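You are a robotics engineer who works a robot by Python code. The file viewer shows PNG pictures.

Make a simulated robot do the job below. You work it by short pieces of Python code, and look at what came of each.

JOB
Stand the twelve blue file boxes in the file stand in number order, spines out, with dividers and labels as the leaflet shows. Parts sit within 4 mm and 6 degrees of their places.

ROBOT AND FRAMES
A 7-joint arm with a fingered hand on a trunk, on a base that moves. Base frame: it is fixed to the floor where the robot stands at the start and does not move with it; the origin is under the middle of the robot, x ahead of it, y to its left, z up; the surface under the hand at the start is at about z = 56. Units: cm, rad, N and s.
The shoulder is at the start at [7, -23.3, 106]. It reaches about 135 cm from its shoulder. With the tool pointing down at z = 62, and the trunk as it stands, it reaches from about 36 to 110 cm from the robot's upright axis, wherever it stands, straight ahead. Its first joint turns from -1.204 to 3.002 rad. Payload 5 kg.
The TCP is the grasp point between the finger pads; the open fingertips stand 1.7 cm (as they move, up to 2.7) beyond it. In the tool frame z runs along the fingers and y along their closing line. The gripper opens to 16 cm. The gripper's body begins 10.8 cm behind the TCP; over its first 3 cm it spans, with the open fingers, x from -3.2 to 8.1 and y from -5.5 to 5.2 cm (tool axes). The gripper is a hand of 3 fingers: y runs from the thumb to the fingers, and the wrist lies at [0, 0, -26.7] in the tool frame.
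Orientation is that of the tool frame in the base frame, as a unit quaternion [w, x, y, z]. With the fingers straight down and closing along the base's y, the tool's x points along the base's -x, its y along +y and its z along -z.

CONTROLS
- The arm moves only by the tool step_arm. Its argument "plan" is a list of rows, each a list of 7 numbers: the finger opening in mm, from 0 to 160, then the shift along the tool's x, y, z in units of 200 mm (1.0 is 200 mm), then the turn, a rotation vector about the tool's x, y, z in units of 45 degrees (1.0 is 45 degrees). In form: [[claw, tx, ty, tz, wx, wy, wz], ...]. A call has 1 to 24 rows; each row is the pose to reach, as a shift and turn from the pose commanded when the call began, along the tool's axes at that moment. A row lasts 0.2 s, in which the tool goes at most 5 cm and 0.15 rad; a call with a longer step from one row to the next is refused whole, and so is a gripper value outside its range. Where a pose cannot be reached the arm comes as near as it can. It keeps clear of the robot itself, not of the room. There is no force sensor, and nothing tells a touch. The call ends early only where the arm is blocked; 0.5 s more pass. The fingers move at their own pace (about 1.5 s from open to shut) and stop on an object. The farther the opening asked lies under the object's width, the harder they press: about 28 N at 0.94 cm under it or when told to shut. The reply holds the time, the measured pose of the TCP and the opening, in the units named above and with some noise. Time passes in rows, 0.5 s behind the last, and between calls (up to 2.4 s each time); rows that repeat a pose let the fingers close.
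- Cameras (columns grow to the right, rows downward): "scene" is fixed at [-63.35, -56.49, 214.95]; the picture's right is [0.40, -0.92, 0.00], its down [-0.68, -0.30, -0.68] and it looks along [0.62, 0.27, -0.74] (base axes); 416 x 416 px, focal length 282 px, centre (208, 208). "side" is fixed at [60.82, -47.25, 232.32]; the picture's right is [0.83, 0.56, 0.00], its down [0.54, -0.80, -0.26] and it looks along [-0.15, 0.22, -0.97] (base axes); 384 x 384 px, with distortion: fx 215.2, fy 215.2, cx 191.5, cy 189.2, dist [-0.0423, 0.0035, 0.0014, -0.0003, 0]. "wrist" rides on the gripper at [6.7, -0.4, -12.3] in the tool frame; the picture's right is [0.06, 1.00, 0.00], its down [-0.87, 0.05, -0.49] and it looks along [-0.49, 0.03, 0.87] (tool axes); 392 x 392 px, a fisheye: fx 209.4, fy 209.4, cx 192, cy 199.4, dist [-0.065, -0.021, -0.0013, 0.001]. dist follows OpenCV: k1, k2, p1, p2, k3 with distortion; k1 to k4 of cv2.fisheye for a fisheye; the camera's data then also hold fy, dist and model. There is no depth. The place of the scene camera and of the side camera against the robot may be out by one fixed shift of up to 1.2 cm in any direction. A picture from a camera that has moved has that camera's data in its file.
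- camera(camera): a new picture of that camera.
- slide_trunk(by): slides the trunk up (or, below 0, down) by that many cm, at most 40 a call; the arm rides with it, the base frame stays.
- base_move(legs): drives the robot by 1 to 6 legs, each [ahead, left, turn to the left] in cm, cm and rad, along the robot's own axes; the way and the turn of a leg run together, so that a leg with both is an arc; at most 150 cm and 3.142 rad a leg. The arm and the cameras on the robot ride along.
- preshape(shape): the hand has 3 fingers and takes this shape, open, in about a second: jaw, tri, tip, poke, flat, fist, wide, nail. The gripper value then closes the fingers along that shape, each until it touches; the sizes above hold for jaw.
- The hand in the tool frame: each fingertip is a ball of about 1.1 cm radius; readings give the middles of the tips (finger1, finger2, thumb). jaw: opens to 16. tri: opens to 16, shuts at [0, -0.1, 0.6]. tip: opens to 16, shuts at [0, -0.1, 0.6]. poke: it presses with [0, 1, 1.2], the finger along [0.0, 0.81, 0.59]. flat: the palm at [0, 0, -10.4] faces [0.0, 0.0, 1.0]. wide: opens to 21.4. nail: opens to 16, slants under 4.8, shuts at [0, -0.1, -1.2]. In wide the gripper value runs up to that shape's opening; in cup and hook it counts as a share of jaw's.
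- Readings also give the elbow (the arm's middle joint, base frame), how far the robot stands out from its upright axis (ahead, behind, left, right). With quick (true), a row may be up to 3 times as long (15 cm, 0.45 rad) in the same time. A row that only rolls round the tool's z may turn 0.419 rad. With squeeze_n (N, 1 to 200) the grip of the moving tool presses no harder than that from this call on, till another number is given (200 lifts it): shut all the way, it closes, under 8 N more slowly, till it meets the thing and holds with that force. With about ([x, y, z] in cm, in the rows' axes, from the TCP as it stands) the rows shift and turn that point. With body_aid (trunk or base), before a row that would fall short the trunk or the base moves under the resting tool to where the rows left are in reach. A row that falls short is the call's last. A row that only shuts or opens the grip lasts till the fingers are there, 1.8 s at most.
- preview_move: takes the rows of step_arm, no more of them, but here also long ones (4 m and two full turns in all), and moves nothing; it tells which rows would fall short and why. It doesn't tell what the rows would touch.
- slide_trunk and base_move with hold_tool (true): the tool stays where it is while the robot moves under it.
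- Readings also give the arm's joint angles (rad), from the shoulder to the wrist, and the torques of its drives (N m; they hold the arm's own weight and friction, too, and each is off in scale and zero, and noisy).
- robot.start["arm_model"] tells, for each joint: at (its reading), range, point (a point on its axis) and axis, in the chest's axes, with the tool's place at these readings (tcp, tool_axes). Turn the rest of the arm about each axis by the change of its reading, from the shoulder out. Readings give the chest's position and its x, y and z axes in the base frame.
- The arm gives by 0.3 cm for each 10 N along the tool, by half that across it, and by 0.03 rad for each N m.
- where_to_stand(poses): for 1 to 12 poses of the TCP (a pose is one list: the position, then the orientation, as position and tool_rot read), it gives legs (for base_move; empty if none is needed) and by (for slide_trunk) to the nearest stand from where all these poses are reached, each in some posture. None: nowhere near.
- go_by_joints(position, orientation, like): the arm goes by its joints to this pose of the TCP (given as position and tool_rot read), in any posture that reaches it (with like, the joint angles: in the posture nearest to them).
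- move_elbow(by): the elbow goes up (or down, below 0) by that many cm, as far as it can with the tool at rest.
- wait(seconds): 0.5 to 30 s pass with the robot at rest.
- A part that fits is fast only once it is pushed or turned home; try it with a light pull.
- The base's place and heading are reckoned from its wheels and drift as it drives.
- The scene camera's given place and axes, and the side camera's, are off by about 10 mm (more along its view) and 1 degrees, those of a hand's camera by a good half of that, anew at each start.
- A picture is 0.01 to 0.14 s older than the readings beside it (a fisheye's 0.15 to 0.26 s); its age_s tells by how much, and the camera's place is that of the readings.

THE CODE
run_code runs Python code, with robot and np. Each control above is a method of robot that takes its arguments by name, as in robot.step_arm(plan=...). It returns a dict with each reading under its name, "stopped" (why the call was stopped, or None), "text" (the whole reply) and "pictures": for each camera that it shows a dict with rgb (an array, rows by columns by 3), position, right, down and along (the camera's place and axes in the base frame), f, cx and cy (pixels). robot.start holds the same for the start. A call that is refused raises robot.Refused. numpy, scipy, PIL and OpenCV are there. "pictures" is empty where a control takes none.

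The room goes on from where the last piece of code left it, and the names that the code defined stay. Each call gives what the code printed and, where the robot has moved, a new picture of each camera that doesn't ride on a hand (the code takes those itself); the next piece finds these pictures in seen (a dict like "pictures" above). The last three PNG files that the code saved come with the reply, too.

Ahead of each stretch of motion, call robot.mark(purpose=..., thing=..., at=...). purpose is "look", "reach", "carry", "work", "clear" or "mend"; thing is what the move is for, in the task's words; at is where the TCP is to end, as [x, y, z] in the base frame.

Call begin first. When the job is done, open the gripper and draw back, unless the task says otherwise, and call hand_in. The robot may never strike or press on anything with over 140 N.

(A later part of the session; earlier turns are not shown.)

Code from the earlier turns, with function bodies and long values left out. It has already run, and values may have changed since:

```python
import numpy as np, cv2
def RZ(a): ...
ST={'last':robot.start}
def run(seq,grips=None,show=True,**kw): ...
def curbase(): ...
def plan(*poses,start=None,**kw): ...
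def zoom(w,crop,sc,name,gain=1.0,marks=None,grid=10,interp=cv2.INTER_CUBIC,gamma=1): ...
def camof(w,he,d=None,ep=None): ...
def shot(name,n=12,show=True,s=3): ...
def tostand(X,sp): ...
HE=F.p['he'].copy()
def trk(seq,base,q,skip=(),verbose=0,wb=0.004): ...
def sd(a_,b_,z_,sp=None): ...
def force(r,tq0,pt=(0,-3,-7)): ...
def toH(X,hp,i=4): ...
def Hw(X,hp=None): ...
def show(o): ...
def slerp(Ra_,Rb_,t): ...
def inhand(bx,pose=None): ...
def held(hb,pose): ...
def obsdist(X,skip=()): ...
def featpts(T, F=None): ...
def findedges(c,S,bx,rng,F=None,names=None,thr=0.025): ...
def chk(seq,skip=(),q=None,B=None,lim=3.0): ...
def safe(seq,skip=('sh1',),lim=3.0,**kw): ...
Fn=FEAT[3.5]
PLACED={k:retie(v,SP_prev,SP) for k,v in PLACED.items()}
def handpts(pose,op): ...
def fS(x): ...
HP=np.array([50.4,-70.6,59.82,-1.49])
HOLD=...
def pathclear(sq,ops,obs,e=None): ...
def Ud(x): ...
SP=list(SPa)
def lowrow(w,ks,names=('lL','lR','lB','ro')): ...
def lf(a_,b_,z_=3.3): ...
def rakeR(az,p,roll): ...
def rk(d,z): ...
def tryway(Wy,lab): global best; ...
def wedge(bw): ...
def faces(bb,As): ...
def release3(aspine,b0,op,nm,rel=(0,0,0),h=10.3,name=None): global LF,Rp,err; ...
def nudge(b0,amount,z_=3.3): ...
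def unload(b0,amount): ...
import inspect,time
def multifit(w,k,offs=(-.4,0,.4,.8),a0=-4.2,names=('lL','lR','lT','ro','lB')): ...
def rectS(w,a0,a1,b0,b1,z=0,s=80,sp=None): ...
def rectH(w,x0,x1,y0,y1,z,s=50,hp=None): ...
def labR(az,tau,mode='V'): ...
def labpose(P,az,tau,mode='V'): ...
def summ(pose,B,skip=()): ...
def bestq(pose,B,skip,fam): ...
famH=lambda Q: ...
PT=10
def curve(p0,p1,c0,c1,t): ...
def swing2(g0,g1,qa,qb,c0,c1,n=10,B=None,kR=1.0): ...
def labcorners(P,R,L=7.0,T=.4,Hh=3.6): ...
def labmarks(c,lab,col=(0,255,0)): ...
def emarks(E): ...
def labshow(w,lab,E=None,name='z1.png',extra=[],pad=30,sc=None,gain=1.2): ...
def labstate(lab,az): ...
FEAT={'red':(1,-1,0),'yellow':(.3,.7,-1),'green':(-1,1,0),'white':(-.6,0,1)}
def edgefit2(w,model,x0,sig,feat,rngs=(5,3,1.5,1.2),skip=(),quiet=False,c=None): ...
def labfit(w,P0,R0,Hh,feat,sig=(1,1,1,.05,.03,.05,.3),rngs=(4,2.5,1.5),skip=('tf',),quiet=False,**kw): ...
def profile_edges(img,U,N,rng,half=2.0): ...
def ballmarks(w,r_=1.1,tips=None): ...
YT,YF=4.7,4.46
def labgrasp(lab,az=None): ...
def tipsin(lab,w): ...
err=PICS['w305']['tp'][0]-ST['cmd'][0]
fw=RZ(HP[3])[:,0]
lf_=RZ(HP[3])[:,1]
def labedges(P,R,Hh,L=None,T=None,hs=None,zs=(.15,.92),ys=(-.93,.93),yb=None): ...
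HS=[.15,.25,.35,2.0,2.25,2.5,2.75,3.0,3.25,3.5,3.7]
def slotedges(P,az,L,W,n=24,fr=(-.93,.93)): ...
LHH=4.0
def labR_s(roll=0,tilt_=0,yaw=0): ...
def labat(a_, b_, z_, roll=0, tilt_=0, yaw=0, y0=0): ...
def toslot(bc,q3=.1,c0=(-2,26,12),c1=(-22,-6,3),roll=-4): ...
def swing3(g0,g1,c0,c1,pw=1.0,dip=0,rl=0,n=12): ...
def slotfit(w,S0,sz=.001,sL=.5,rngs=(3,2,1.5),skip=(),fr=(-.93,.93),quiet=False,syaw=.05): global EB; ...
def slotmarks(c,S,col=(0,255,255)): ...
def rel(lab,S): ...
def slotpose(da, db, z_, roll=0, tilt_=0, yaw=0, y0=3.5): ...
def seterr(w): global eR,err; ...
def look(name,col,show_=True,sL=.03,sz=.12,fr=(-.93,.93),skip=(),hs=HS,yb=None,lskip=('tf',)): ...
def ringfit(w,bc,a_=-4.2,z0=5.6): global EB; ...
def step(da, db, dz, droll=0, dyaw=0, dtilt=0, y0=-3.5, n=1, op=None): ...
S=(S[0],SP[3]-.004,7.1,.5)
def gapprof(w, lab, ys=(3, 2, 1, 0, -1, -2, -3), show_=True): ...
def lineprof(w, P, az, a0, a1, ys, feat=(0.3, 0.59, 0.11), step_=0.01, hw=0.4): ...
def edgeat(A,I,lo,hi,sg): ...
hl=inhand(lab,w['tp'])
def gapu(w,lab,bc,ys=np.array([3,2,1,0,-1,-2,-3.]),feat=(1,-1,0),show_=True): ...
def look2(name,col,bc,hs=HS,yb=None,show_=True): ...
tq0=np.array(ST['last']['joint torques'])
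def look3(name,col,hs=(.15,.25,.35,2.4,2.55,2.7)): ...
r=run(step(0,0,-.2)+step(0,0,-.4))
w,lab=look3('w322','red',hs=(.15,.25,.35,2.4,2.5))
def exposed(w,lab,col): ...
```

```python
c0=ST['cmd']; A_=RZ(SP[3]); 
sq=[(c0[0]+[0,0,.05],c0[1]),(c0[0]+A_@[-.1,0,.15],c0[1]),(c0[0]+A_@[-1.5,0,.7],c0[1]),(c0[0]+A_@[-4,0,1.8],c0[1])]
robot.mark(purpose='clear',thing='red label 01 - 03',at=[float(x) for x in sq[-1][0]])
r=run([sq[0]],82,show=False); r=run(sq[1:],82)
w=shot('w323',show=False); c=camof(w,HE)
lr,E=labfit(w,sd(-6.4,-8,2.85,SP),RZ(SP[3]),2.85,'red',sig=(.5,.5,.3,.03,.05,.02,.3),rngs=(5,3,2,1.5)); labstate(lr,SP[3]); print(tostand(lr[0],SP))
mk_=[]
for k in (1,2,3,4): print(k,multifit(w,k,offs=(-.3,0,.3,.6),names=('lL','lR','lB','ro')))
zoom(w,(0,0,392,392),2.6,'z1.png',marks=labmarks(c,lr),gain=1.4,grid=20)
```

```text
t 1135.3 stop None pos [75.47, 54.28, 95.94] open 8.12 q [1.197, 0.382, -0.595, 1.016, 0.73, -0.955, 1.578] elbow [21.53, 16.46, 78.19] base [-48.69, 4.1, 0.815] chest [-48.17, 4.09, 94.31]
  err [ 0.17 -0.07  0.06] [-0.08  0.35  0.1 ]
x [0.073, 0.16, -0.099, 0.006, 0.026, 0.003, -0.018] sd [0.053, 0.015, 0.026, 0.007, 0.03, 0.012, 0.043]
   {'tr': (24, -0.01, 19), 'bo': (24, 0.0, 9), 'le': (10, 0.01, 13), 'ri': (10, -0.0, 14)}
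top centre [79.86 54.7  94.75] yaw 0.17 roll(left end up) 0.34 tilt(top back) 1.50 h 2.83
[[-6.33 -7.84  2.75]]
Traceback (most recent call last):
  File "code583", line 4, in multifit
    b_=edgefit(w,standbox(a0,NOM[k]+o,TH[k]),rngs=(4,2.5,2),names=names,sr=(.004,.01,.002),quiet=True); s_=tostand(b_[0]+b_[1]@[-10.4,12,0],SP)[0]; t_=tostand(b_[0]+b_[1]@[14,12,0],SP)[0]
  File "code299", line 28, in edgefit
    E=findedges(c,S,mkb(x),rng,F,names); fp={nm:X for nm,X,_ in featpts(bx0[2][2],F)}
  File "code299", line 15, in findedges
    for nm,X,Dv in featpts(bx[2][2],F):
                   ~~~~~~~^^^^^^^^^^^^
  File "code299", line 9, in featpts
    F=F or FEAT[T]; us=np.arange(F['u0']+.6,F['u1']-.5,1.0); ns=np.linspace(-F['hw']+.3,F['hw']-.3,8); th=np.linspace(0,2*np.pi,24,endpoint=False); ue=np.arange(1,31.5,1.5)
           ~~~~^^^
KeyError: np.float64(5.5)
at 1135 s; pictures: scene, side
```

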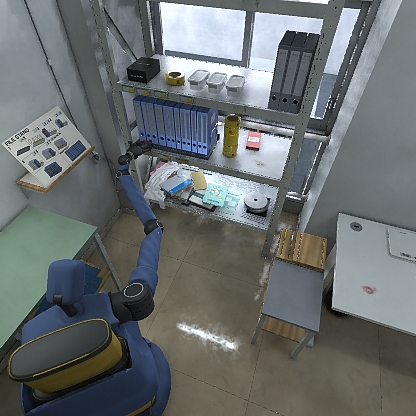

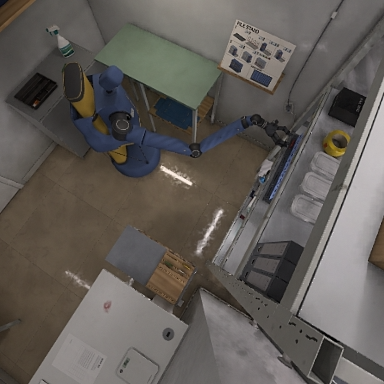

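```python
LFEAT=dict(FEAT); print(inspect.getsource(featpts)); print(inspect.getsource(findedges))
import gc
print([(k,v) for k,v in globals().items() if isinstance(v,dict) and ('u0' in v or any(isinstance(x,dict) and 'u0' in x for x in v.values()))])
import linecache
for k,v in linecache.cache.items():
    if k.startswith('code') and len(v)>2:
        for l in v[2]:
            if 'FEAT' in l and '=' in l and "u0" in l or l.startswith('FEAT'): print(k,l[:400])
zoom(w,(0,0,392,392),2.6,'z1.png',marks=labmarks(c,lr),gain=1.4,grid=20)
```

```text
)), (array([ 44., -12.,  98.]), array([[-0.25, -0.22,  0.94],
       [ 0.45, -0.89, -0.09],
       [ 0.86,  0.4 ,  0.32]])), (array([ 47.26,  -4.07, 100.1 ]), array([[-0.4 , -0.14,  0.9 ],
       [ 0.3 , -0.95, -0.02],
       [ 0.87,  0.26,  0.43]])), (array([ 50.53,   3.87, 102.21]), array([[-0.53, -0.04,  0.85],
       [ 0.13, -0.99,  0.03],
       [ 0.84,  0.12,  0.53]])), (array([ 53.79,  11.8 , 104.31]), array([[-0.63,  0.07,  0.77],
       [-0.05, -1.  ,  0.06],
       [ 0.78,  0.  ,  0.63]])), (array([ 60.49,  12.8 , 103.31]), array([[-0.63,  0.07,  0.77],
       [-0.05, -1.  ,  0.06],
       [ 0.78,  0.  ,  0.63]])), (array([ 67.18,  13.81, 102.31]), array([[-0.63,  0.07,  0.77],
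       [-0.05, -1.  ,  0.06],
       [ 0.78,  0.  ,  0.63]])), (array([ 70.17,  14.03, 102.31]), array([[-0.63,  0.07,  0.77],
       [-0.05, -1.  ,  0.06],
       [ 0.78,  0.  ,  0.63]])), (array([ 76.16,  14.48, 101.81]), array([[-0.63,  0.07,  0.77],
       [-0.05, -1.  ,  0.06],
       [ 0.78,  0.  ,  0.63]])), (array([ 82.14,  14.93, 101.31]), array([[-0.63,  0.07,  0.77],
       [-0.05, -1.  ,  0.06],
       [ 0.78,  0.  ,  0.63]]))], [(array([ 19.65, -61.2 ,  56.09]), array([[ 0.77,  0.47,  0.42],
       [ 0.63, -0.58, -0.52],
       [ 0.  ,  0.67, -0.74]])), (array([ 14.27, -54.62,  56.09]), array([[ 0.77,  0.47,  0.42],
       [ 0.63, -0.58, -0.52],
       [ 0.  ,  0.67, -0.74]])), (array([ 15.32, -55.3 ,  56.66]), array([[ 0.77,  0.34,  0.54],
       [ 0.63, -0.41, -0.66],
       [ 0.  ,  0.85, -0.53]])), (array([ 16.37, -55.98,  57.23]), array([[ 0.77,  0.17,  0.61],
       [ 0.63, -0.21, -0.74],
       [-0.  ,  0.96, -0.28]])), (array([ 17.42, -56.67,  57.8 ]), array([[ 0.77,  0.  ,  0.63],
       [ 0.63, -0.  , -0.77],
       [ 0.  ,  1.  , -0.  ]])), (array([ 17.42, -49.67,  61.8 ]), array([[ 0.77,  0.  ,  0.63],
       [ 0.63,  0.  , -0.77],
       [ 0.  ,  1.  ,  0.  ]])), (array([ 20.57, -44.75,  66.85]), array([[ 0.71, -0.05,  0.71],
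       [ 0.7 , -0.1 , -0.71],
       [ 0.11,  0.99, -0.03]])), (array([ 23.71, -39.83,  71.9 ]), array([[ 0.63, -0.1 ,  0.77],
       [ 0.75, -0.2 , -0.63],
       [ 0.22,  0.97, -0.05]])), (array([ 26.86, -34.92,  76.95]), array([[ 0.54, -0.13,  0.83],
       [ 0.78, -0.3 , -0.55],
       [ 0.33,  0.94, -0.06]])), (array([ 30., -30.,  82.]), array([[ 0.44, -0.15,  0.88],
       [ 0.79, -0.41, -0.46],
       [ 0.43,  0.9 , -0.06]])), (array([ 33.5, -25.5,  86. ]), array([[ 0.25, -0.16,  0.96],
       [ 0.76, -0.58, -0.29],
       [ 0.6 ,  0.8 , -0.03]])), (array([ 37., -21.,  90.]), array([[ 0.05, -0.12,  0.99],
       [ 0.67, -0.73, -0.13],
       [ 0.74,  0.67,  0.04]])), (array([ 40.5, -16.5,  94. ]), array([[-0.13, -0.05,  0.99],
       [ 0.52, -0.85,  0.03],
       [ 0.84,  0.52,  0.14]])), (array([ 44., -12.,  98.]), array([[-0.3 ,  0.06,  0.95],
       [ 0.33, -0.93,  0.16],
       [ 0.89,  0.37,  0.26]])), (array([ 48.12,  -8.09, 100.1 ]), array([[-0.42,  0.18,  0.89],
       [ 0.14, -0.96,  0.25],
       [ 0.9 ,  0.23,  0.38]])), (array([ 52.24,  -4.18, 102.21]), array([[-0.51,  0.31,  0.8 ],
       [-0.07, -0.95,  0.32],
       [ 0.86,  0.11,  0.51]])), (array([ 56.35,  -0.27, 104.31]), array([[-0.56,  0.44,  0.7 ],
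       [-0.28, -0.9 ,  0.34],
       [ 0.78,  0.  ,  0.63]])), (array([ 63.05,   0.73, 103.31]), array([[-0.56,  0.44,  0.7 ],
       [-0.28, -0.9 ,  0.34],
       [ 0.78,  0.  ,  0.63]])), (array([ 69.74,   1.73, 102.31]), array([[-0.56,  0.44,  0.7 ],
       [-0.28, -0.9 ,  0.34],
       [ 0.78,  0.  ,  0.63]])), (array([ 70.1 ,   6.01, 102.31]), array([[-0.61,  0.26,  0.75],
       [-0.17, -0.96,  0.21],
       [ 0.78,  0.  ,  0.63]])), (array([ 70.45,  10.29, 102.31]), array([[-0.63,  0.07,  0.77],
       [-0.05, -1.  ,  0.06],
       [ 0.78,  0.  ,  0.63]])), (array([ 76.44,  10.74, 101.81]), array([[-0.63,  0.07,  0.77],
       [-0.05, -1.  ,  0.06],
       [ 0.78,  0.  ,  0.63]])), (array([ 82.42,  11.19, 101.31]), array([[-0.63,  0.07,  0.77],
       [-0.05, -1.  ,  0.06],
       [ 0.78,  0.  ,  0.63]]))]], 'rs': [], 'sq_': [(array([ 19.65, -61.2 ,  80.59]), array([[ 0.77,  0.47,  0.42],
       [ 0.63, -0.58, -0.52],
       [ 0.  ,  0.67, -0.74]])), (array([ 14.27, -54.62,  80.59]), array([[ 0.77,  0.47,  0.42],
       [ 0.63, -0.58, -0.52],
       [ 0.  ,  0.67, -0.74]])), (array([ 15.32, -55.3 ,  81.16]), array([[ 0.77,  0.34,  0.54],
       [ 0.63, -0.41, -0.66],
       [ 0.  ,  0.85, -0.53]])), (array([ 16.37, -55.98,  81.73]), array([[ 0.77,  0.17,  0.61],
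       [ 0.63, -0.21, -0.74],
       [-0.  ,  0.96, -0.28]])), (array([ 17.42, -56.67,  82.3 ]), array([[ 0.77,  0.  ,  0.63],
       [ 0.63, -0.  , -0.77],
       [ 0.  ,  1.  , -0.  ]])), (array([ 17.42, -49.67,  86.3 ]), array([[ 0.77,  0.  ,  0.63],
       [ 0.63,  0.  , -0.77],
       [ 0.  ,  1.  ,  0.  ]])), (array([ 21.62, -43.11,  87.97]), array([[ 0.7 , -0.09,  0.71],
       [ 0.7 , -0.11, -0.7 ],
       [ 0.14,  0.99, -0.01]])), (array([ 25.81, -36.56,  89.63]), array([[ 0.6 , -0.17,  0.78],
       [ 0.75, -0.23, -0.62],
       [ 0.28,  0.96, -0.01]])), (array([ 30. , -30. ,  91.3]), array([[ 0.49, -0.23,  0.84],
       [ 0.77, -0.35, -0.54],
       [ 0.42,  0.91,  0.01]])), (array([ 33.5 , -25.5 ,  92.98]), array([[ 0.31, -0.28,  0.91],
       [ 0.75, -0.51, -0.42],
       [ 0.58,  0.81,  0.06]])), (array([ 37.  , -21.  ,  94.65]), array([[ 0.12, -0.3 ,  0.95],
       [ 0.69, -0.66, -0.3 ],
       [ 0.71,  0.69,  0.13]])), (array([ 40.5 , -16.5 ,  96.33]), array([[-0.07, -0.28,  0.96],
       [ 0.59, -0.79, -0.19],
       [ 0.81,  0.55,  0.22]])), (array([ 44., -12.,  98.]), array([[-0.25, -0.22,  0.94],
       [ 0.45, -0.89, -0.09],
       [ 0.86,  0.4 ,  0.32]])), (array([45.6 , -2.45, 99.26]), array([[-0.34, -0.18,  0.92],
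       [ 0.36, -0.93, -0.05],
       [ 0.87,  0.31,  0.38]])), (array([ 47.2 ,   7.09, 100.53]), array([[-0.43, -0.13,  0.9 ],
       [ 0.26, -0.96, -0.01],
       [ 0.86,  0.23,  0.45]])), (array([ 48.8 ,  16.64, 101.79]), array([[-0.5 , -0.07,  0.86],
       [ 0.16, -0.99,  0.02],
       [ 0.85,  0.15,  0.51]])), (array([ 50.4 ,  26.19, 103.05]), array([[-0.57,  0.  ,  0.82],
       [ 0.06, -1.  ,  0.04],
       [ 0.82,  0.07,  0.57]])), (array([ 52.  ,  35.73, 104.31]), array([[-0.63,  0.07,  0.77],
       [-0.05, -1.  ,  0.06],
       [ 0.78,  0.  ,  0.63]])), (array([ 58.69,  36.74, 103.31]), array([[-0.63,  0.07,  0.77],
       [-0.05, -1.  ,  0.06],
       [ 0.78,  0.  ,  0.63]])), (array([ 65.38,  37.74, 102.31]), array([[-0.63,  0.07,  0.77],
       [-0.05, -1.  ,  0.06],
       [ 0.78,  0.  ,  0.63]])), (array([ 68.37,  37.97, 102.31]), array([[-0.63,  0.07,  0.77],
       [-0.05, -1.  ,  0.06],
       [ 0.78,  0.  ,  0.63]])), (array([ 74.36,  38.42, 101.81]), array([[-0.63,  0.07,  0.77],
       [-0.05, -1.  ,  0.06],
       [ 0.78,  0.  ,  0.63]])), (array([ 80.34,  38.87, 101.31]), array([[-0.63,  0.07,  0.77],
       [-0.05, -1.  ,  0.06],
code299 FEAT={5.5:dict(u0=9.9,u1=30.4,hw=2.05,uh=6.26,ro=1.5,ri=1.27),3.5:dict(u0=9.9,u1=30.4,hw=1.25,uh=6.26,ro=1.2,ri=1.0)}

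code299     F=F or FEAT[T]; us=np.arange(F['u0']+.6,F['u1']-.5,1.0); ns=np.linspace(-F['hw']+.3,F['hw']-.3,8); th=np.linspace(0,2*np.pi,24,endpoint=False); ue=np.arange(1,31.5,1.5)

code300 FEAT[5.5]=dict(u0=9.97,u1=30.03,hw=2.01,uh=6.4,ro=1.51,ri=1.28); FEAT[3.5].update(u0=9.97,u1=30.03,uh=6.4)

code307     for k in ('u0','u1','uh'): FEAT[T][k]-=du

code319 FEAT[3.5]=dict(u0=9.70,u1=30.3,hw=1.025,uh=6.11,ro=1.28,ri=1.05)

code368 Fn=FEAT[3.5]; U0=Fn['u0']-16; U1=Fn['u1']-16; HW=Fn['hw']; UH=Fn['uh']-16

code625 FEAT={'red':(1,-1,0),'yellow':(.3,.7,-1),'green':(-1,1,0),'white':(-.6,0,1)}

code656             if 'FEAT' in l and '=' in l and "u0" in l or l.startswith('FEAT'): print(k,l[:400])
at 1135 s; pictures: z1.png
```

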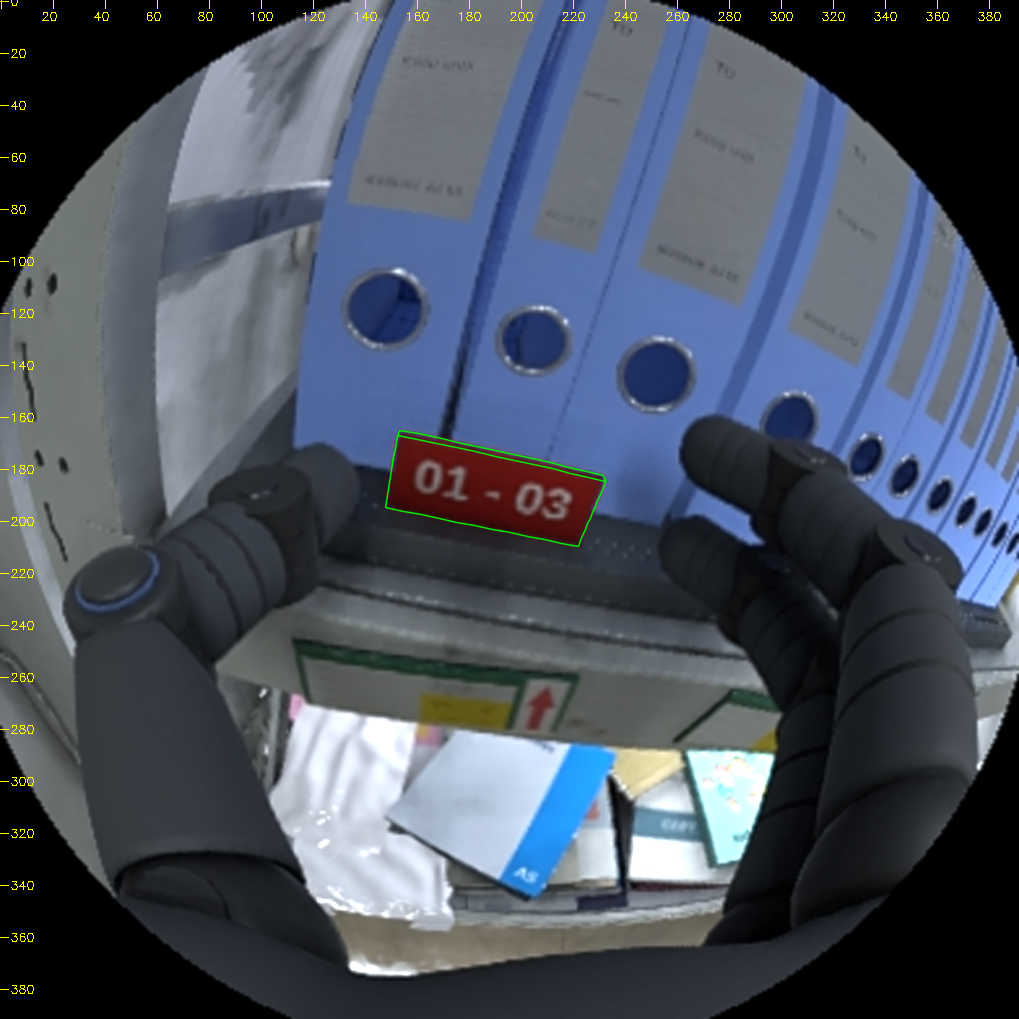

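```python
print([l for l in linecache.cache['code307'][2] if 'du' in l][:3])
FEAT[3.5]=dict(Fn); FEAT[5.5]=dict(u0=9.72,u1=29.8,hw=2.01,uh=6.15,ro=1.51,ri=1.28)
def fmt(L): return [tuple(float(x) for x in t) for t in L]
for k in (1,2,3,4): print(k,fmt(multifit(w,k,offs=(-.3,0,.3,.6),names=('lL','lR','lB','ro'))))
LTOP={'yellow':(-10.52,-3.98,1.25),'green':(-5.58,-15.66,1.25),'white':(-5.55,-4.0,1.25)}
def toholder(col,pw,dip,rl=0,c0=(-12,-10,2),c1=(0,22,10),back=4.5):
    pre=labpose(Hw(np.array(LTOP[col])+[-back,0,1.4]),HP[3],PT,'H'); sq=plan(*swing3(ST['cmd'],pre,c0,c1,pw,dip,rl)); return sq,trk(sq,curbase(),ST['last']['joint angles'],('stack','trolley'))
for pw,dip,rl in ((1,0,0),(.6,0,0),(1,15,0),(.6,15,0),(.6,15,-20),(.6,15,20),(1.5,0,0),(1,-15,0)):
    sq,o=toholder('yellow',pw,dip,rl); print(pw,dip,rl,len(sq),show(o))
```

```text
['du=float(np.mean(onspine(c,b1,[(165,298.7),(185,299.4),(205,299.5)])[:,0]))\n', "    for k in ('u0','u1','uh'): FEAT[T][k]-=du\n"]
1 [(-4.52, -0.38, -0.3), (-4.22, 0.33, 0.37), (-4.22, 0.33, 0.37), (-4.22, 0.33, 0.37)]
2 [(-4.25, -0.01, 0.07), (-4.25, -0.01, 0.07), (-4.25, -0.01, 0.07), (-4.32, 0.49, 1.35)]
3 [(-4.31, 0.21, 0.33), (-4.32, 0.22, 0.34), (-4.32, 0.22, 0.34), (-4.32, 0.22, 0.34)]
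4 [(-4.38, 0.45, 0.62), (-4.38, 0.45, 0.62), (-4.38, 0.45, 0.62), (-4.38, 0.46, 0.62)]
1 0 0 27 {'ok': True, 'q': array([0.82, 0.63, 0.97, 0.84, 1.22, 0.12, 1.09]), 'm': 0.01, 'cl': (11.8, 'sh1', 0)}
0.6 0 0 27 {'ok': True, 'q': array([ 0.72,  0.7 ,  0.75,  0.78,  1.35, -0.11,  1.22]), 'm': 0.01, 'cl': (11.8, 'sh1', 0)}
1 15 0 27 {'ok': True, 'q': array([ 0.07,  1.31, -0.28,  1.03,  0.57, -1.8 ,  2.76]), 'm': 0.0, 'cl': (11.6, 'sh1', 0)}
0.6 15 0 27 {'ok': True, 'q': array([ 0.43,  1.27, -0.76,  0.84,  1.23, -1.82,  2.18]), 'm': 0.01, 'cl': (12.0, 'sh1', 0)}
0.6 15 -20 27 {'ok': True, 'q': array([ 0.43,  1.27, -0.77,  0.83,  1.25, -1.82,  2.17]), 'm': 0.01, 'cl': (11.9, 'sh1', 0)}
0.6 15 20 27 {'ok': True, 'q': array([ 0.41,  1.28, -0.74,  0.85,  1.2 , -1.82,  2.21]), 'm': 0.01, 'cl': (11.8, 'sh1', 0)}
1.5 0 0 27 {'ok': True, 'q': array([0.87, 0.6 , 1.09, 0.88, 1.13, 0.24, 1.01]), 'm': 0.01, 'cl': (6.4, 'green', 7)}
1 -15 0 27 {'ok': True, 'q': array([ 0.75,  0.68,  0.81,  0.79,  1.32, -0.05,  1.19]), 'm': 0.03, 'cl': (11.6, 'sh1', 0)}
at 1135 s; pictures: none, as the robot has not moved
```

```python
def toholder2(col,mid,pw,dip,yawm=0,back=4.5,c0=(-1,-22,-2),c1=(0,16,12),first=True):
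    pre=labpose(Hw(np.array(LTOP[col])+[-back,0,1.4]),HP[3],PT,'H'); gm=labpose(sd(*mid,SP),SP[3]+np.radians(yawm),PT,'H'); c_=ST['cmd']; s0=tostand(c_[0],SP)[0]
    W1=[(sd(s0[0]+(mid[0]-s0[0])*.6,s0[1]+(mid[1]-s0[1])*.3,s0[2]+(mid[2]-s0[2])*.5,SP),slerp(c_[1],gm[1],.45)),gm] if first else []
    sq=plan(*(W1+swing3(gm if first else c_,pre,c0,c1,pw,dip,n=6))); return sq,trk(sq,curbase(),ST['last']['joint angles'],('stack','trolley'))
for mid,pw,dip,ym in (((-17,-42,6),1,0,0),((-17,-42,6),1.5,0,0),((-17,-42,6),1.5,0,8),((-17,-42,6),2,0,8),((-17,-42,6),2,10,8),((-17,-42,6),1,-15,8),((-17,-42,6),1.5,-15,8),((-17,-42,6),.7,-15,8)):
    sq,o=toholder2('yellow',mid,pw,dip,ym); print(mid,pw,dip,ym,len(sq),show(o),o['Q'][:,4].max().round(2) if o['ok'] else '')
```

```text
(-17, -42, 6) 1 0 0 28 {'ok': True, 'q': array([ 0.41,  1.28, -0.74,  0.85,  1.2 , -1.82,  2.21]), 'm': 0.11, 'cl': (11.3, 'sh1', 0)} 1.26
(-17, -42, 6) 1.5 0 0 28 {'ok': True, 'q': array([ 0.42,  1.27, -0.75,  0.84,  1.22, -1.82,  2.19]), 'm': 0.01, 'cl': (11.3, 'sh1', 0)} 1.22
(-17, -42, 6) 1.5 0 8 28 {'ok': True, 'q': array([ 0.39,  1.28, -0.72,  0.86,  1.17, -1.82,  2.24]), 'm': 0.03, 'cl': (11.3, 'sh1', 0)} 1.17
(-17, -42, 6) 2 0 8 29 {'ok': True, 'q': array([ 0.11,  1.31, -0.35,  1.01,  0.67, -1.8 ,  2.67]), 'm': 0.0, 'cl': (11.3, 'sh1', 0)} 0.73
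(-17, -42, 6) 2 10 8 29 {'ok': False, 'why': 'jump 19', 'q': array([ 0.82,  1.32, -0.69,  1.49,  0.32, -2.01,  2.64]), 'm': 0, 'cl': (11.3, 'sh1', 0)} 
(-17, -42, 6) 1 -15 8 28 {'ok': True, 'q': array([ 0.69,  0.73,  0.66,  0.75,  1.39, -0.22,  1.27]), 'm': 0.07, 'cl': (11.3, 'sh1', 0)} 1.39
(-17, -42, 6) 1.5 -15 8 28 {'ok': True, 'q': array([ 0.76,  0.67,  0.84,  0.8 ,  1.3 , -0.02,  1.18]), 'm': 0.04, 'cl': (11.3, 'sh1', 0)} 1.42
(-17, -42, 6) 0.7 -15 8 28 {'ok': True, 'q': array([0.81, 0.64, 0.95, 0.84, 1.23, 0.1 , 1.11]), 'm': 0.24, 'cl': (11.3, 'sh1', 0)} 1.23
at 1135 s; pictures: none, as the robot has not moved
```

```python
for mid,pw,dip,ym,c1 in (((-17,-42,6),.7,-25,8,(0,16,12)),((-17,-42,6),.5,-20,8,(0,16,12)),((-17,-42,6),.7,-15,0,(0,16,12)),((-17,-42,6),.7,-20,8,(-8,14,8)),((-17,-42,6),.7,-20,8,(-14,12,4)),((-17,-42,3),.7,-20,4,(-10,16,0)),((-20,-42,6),.6,-25,8,(-10,16,4))):
    sq,o=toholder2('yellow',mid,pw,dip,ym,c1=c1); print(mid,pw,dip,ym,c1,len(sq),show(o),o['Q'][:,4].max().round(2) if o['ok'] else '')
```

```text
(-17, -42, 6) 0.7 -25 8 (0, 16, 12) 29 {'ok': True, 'q': array([0.84, 0.61, 1.03, 0.86, 1.17, 0.18, 1.05]), 'm': 0.29, 'cl': (11.3, 'sh1', 0)} 1.17
(-17, -42, 6) 0.5 -20 8 (0, 16, 12) 30 {'ok': True, 'q': array([0.93, 0.57, 1.2 , 0.92, 1.02, 0.34, 0.92]), 'm': 0.44, 'cl': (11.3, 'sh1', 0)} 1.02
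(-17, -42, 6) 0.7 -15 0 (0, 16, 12) 28 {'ok': True, 'q': array([ 0.69,  0.73,  0.66,  0.75,  1.39, -0.22,  1.27]), 'm': 0.07, 'cl': (11.3, 'sh1', 0)} 1.39
(-17, -42, 6) 0.7 -20 8 (-8, 14, 8) 29 {'ok': True, 'q': array([0.78, 0.66, 0.88, 0.82, 1.27, 0.03, 1.15]), 'm': 0.19, 'cl': (11.3, 'sh1', 0)} 1.27
(-17, -42, 6) 0.7 -20 8 (-14, 12, 4) 29 {'ok': True, 'q': array([0.98, 0.54, 1.29, 0.95, 0.92, 0.42, 0.83]), 'm': 0.54, 'cl': (11.3, 'sh1', 0)} 0.92
(-17, -42, 3) 0.7 -20 4 (-10, 16, 0) 29 {'ok': True, 'q': array([0.78, 0.66, 0.88, 0.82, 1.27, 0.03, 1.15]), 'm': 0.19, 'cl': (11.2, 'sh1', 0)} 1.27
(-20, -42, 6) 0.6 -25 8 (-10, 16, 4) 30 {'ok': True, 'q': array([0.94, 0.56, 1.21, 0.92, 1.01, 0.35, 0.9 ]), 'm': 0.46, 'cl': (11.6, 'sh1', 0)} 1.01
at 1135 s; pictures: none, as the robot has not moved
```

```python
def gofor(col,txt,sq,op=82):
    o=safe(sq,skip=('stack','trolley')); print(len(sq),min(obsdist(handpts(p_,op)[0],('stack','trolley'))[0] for p_ in sq[2:])); pathclear(sq,op,list(PLACED.values())+HOLD[:4],np.zeros(3))
    robot.mark(purpose='reach',thing=txt,at=[float(x) for x in labpose(Hw(np.array(LTOP[col])-[0,0,1]),HP[3],PT,'H')[0]])
    return run(sq,op)
sq,o=toholder2('yellow',(-17,-42,6),.55,-20,8,c1=(-10,14,8)); print(show(o))
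r=gofor('yellow','yellow label 04 - 06',sq)
w=shot('w324',show=False)
lab,E=labfit(w,Hw(np.array(LTOP['yellow'])),RZ(HP[3]),2.88,'yellow',sig=(1,1,1,.02,.02,.05,.1),rngs=(6,4,2.5,1.5)); labstate(lab,HP[3]); print(toH(lab[0],HP)); labshow(w,lab,E,pad=45)
```

```text
{'ok': True, 'q': array([1.02, 0.53, 1.36, 0.97, 0.85, 0.47, 0.76]), 'm': 0.56, 'cl': (11.3, 'sh1', 0)}
{'ok': True, 'q': array([1.02, 0.53, 1.36, 0.97, 0.85, 0.47, 0.76]), 'm': 0.56, 'cl': (11.3, 'sh1', 0)}
30 5.6
hand clear [5.7, 7.2, 8.1, 8.6, 9.0, 9.4, 9.8, 10.3, 11.0, 12.3, 14.4, 15.8, 17.0, 19.0, 21.7, 24.8, 28.3, 31.9, 33.8, 29.8, 25.7, 21.5, 17.6, 14.1, 11.1, 8.6, 6.4, 4.7, 3.8, 3.3]
t 1142.2 stop None pos [65.41, -53.85, 63.39] open 8.13 q [0.859, 0.586, 1.051, 0.913, 1.152, 0.204, 1.007] elbow [21.81, -4.38, 66.24] base [-48.7, 4.1, 0.815] chest [-48.15, 3.85, 94.11]
  err [0.22 0.06 0.07] [-0.2   0.1  -0.22]
x [0.038, 0.46, -0.001, -0.001, -0.002, -0.023, 0.016] sd [0.042, 0.019, 0.027, 0.008, 0.017, 0.011, 0.033]
   {'tr': (24, 0.02, 27), 'bo': (24, 0.0, 18), 'le': (10, -0.01, 20), 'ri': (10, 0.0, 19)}
top centre [ 65.98 -58.82  61.07] yaw -1.30 roll(left end up) -0.05 tilt(top back) -0.11 h 2.90
[[-10.48  -3.52   1.25]]
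at 1142 s; pictures: scene, side, z1.png
```

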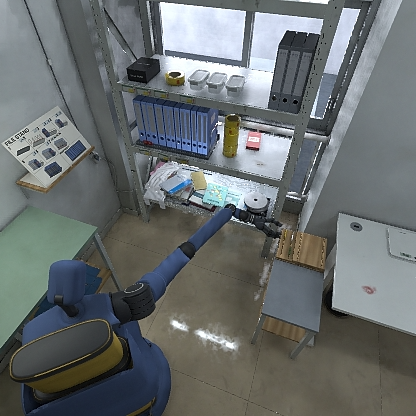

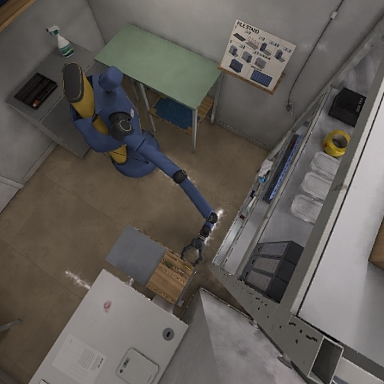

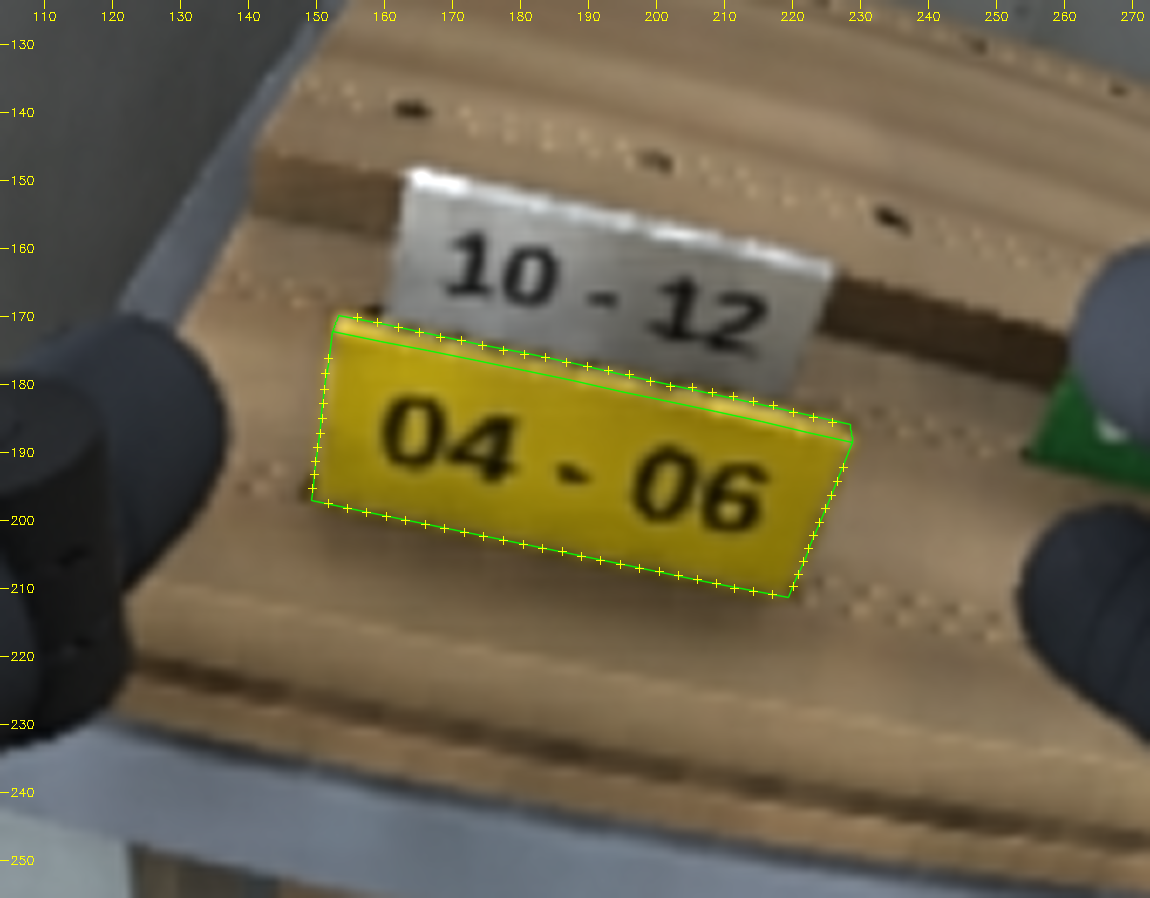

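```python
def approach(lab,col,name,e=(.17,.1,0.03),az=None):
    g=labgrasp(lab,HP[3]+np.radians(-.3) if az is None else az); e=np.array(e); sq=plan((g[0]-e-2*fw+[0,0,.5],g[1]),(g[0]-e,g[1]),v=2); o=safe(sq,skip=('stack','trolley'))
    r=run(sq,list(np.linspace(ST['grip'],79,len(sq)))); w=shot(name,show=False)
    lab,E=labfit(w,lab[0],lab[1],lab[2],col,sig=(1,1,1,.01,.015,.03,.05),rngs=(6,4,2.5,1.5)); labstate(lab,HP[3]); print(toH(lab[0],HP),'tips in label frame',tipsin(lab,w),'nominal',pinchoff(lab,w)); labshow(w,lab,E,extra=ballmarks(w),pad=45); return w,lab
def pinchoff(lab,w):
    p,R=w['tp']; return ((np.array([[0,-YT,.53],[-1.5,YF,.62]])@R.T+p-lab[0])@lab[1]).round(2).tolist()
w,lab=approach(lab,'yellow','w325')
```

```text
{'ok': True, 'q': array([0.86, 0.68, 1.12, 0.74, 1.1 , 0.26, 1.08]), 'm': 0.34, 'cl': (16.1, 'postR', 2)}
t 1143.4 stop None pos [66.04, -58.55, 60.97] open 7.88 q [0.848, 0.651, 1.1, 0.808, 1.105, 0.223, 1.056] elbow [22.07, -8.29, 67.09] base [-48.7, 4.1, 0.815] chest [-48.14, 3.83, 94.11]
  err [ 0.2  -0.05  0.09] [-0.06 -0.03  0.28]
x [0.094, -0.033, 0.141, 0.004, 0.005, 0.02, -0.007] sd [0.027, 0.013, 0.018, 0.005, 0.011, 0.007, 0.025]
   {'tr': (24, -0.01, 21), 'bo': (24, -0.01, 12), 'le': (10, -0.01, 10), 'ri': (10, 0.01, 12)}
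top centre [ 65.95 -58.92  61.21] yaw -0.17 roll(left end up) 0.19 tilt(top back) 0.19 h 2.89
[[-10.39  -3.56   1.39]] tips in label frame [[0.59, -4.49, 1.95], [0.21, -4.94, -1.02], [-0.03, 5.15, -1.19]] nominal [[0.01, 4.77, -1.08], [0.14, -4.51, -1.06]]
at 1143 s; pictures: scene, side, z1.png
```

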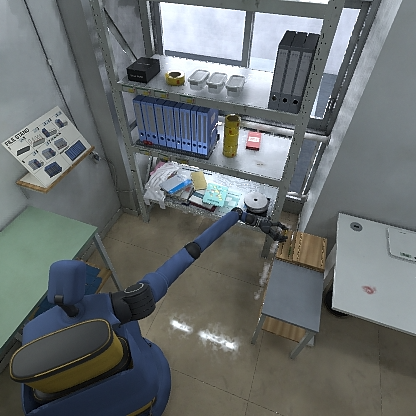

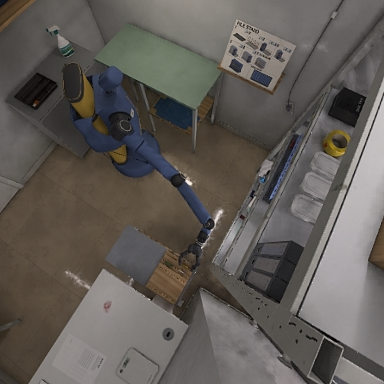

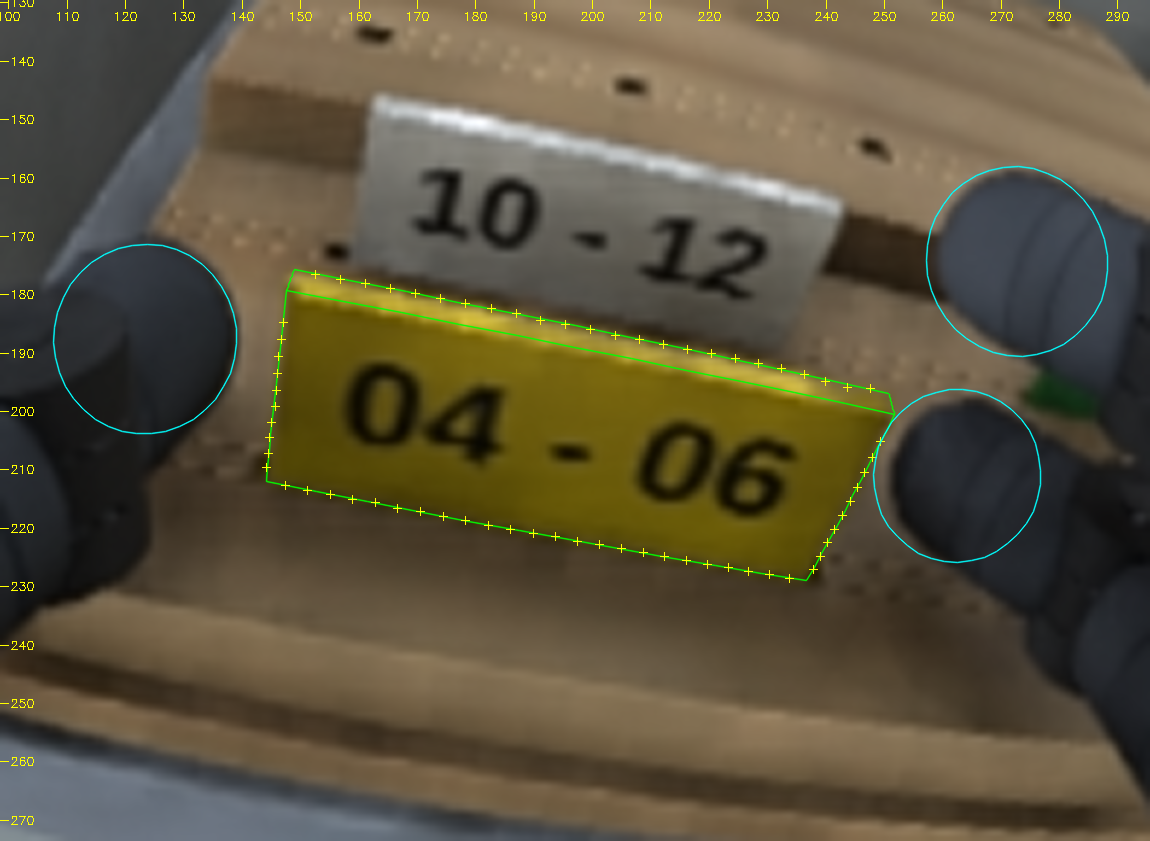

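```python
def pick(lab,w,col,txt,name,df=0,dl=0,bc=0):
    global hl
    p0=(ST['cmd'][0]+fw*df+lf_*dl,ST['cmd'][1]); r=run([p0,p0,p0],[72,63,63]); print(r['fingertips'])
    w=shot(name+'a',show=False); l_,E=labfit(w,lab[0],lab[1],lab[2],col,sig=(.2,.3,.2,.02,.03,.02,.05),hs=(.15,.25,.35,2.0,2.2,2.4,2.6),rngs=(5,3,2,1.5)); print('tips',tipsin(l_,w)); hl=inhand((l_[0],l_[1],LHH),w['tp'])
    assert abs(pinchoff(l_,w)[0][0])<.32 and abs(pinchoff(l_,w)[1][0])<.32
    sq=[(p0[0]+[0,0,.6],p0[1]),(p0[0]+[0,0,1.5],p0[1]),(p0[0]+[0,0,2.8]-.3*fw,p0[1]),(p0[0]+[0,0,4]-1.5*fw,p0[1])]
    robot.mark(purpose='carry',thing=txt,at=[float(x) for x in labpose(sd(-6.4,bc,1.8,SP),SP[3],PT,'H')[0]])
    r=run(sq); w=shot(name,show=False); l0=held(hl,w['tp'])
    lab,E=labfit(w,l0[0],l0[1],LHH,col,sig=(.2,.2,.2,.05,.05,.03,.001),hs=HS,rngs=(5,3,2,1.5)); labstate(lab,HP[3]); print('tips',tipsin(lab,w)); hl=inhand(lab,w['tp']); labshow(w,lab,E,pad=30,gain=1.4); return w,lab
w,lab=pick(lab,w,'yellow','yellow label 04 - 06','w326',df=-.08,dl=.1,bc=-23)
```

```text
t 1144.9 stop None pos [66.03, -58.41, 61.0] open 6.16 q [0.85, 0.651, 1.1, 0.805, 1.105, 0.227, 1.058] elbow [22.3, -8.41, 67.28] base [-48.69, 4.1, 0.815] chest [-48.13, 3.82, 94.11]
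  err [0.1  0.   0.12] [-0.06  0.08  0.41]
[[1.48, 3.74, 0.59], [-1.53, 4.46, 0.64], [0.0, -4.27, 0.54]]
x [-0.121, -0.289, 0.029, 0.017, 0.002, 0.019, 0.022] sd [0.03, 0.013, 0.02, 0.006, 0.013, 0.007, 0.03]
   {'tr': (21, 0.0, 19), 'bo': (24, -0.01, 11), 'le': (7, -0.05, 12), 'ri': (7, -0.05, 11)}
tips [[0.51, -2.96, 1.69], [0.07, -4.21, -1.11], [0.11, 4.65, -1.19]]
t 1146.3 stop None pos [65.96, -56.89, 64.9] open 6.31 q [0.881, 0.635, 1.063, 0.874, 1.133, 0.206, 0.995] elbow [22.57, -6.56, 68.15] base [-48.69, 4.09, 0.815] chest [-48.13, 3.83, 94.11]
  err [0.15 0.03 0.02] [ 0.13  0.13 -0.07]
x [0.081, 0.207, -0.102, -0.008, 0.023, -0.01, 0.0] sd [0.028, 0.013, 0.019, 0.004, 0.004, 0.005, 0.001]
   {'tr': (24, -0.01, 22), 'bo': (24, -0.03, 23), 'le': (11, 0.09, 18), 'ri': (11, 0.04, 20)}
top centre [ 65.77 -57.37  65.16] yaw -0.14 roll(left end up) 0.56 tilt(top back) 1.70 h 4.00
tips [[0.41, -3.44, 1.83], [0.1, -4.27, -1.06], [-0.08, 4.61, -1.09]]
at 1146 s; pictures: scene, side, z1.png
```

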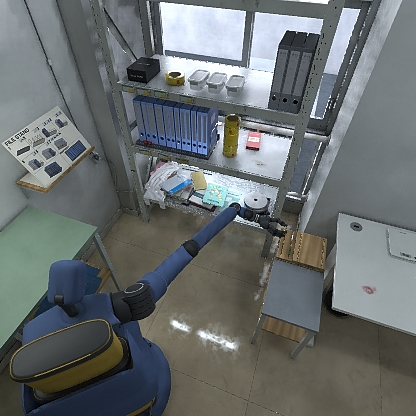

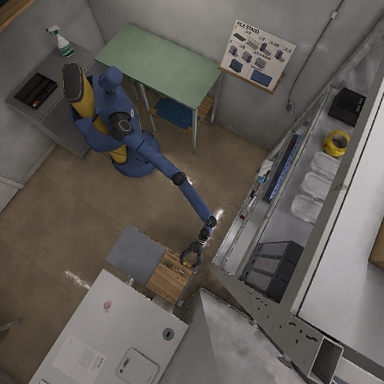

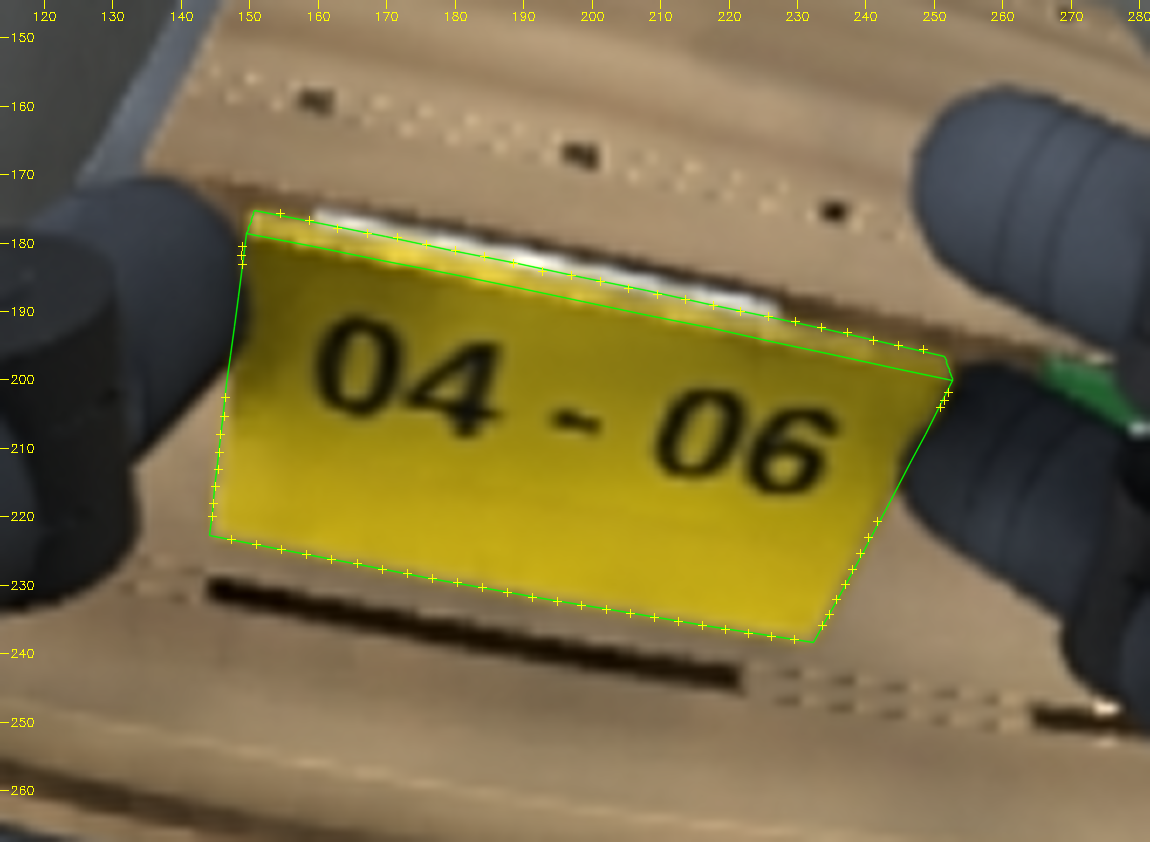

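```python
def tostandslot(bc,pw=2,dip=-15,go=True):
    global S,err,eR
    S=(sd(-6.35,bc,0.04,SP),SP[3]-.004,7.17,.47); err=np.array([.12,-.15,.03]); eR=np.eye(3)
    bm=min(-42,bc-14); gq=labat(-18,bm,4.0,roll=2,yaw=6); g1=slotpose(-.9,.22,1.25,roll=4.5,y0=-3.5)
    W2=[labat(-13,(bm+bc)/2+2,3.2,roll=4,yaw=3),slotpose(-3.0,0,2.2,roll=4.5,y0=-3.5),g1]
    sq=plan(*(swing3(ST['cmd'],gq,(-2,16,12),(-4,-18,-2),pw,dip,n=6)+W2)); o=chk(sq,('stack','trolley')); print(len(sq),o['Q'][::6].round(2))
    print(min(obsdist(handpts(p_,63)[0],('stack','trolley'))[0] for p_ in sq[:-3])); pathclear(sq,63,list(PLACED.values())+HOLD[:2],np.zeros(3)); assert o['ok'] and o['cl'][0]>5 and o['m']>.1
    return sq
sq=tostandslot(-23); r=run(sq)
SLL=7.17; w,lab,Sn=look('w327','yellow',sz=.07); gapu(w,lab,-23,feat=FEAT['yellow'])
```

```text
{'ok': True, 'q': array([ 1.05,  0.38, -0.11,  1.2 ,  0.6 , -0.88,  1.36]), 'm': 0.38, 'cl': (8.4, 'sh1', 26)}
27 [[ 0.82  0.61  1.05  0.95  1.08  0.14  0.97]
 [ 0.41  0.35  0.98  1.73  0.49 -0.49  0.98]
 [ 0.48  0.32  0.89  1.92 -0.05 -0.8   1.28]
 [ 0.72  0.33  0.55  1.82  0.02 -1.06  1.27]
 [ 1.    0.41 -0.1   1.34  0.63 -0.97  1.31]]
6.2
hand clear [5.1, 6.6, 8.5, 10.9, 13.8, 17.2, 21.1, 25.2, 29.3, 33.3, 33.3, 29.6, 26.2, 23.1, 20.5, 18.5, 17.2, 16.4, 14.5, 13.2, 11.7, 10.1, 8.2, 6.5, 5.1, 3.1, 1.7]
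t 1152.9 stop None pos [79.89, 39.85, 97.37] open 6.33 q [1.052, 0.4, -0.154, 1.223, 0.602, -0.92, 1.384] elbow [20.53, 12.28, 72.11] base [-48.69, 4.09, 0.817] chest [-48.2, 3.97, 94.1]
  err [0.01 0.06 0.06] [-0.09  0.2   0.28]
x [0.108, 0.02, -0.009, 0.007, 0.041, -0.001, 0.0] sd [0.024, 0.011, 0.016, 0.004, 0.004, 0.005, 0.001]
   {'tr': (24, -0.02, 27), 'bo': (24, -0.05, 16), 'le': (11, 0.02, 15), 'ri': (11, 0.01, 14)}
x [-0.058, 0.193, 0.001, -0.02, 7.171, 0.387] sd [0.066, 0.026, 0.07, 0.004, 0.03, 0.019]
   {'bk': (20, 0.04, 19), 'fr': (18, 0.04, 6), 'le': (3, 0.0, 6), 'ri': (0, None, 2)}
slot [[ -6.41 -22.81   0.04]]
bottom left (a,b-3.5,z) [-1.178, 0.274, 1.831]  right (a,b+3.5,z) [-1.009, 0.3, 1.251]  top [-0.91, -0.04, 5.52] yaw 1.39 roll 4.75 tilt 2.66
plate -1.24 u [ 0.58  0.46  0.33  0.2   0.07 -0.06 -0.17] ends L,R [ 0.64 -0.24]
at 1153 s; pictures: scene, side, z1.png
```

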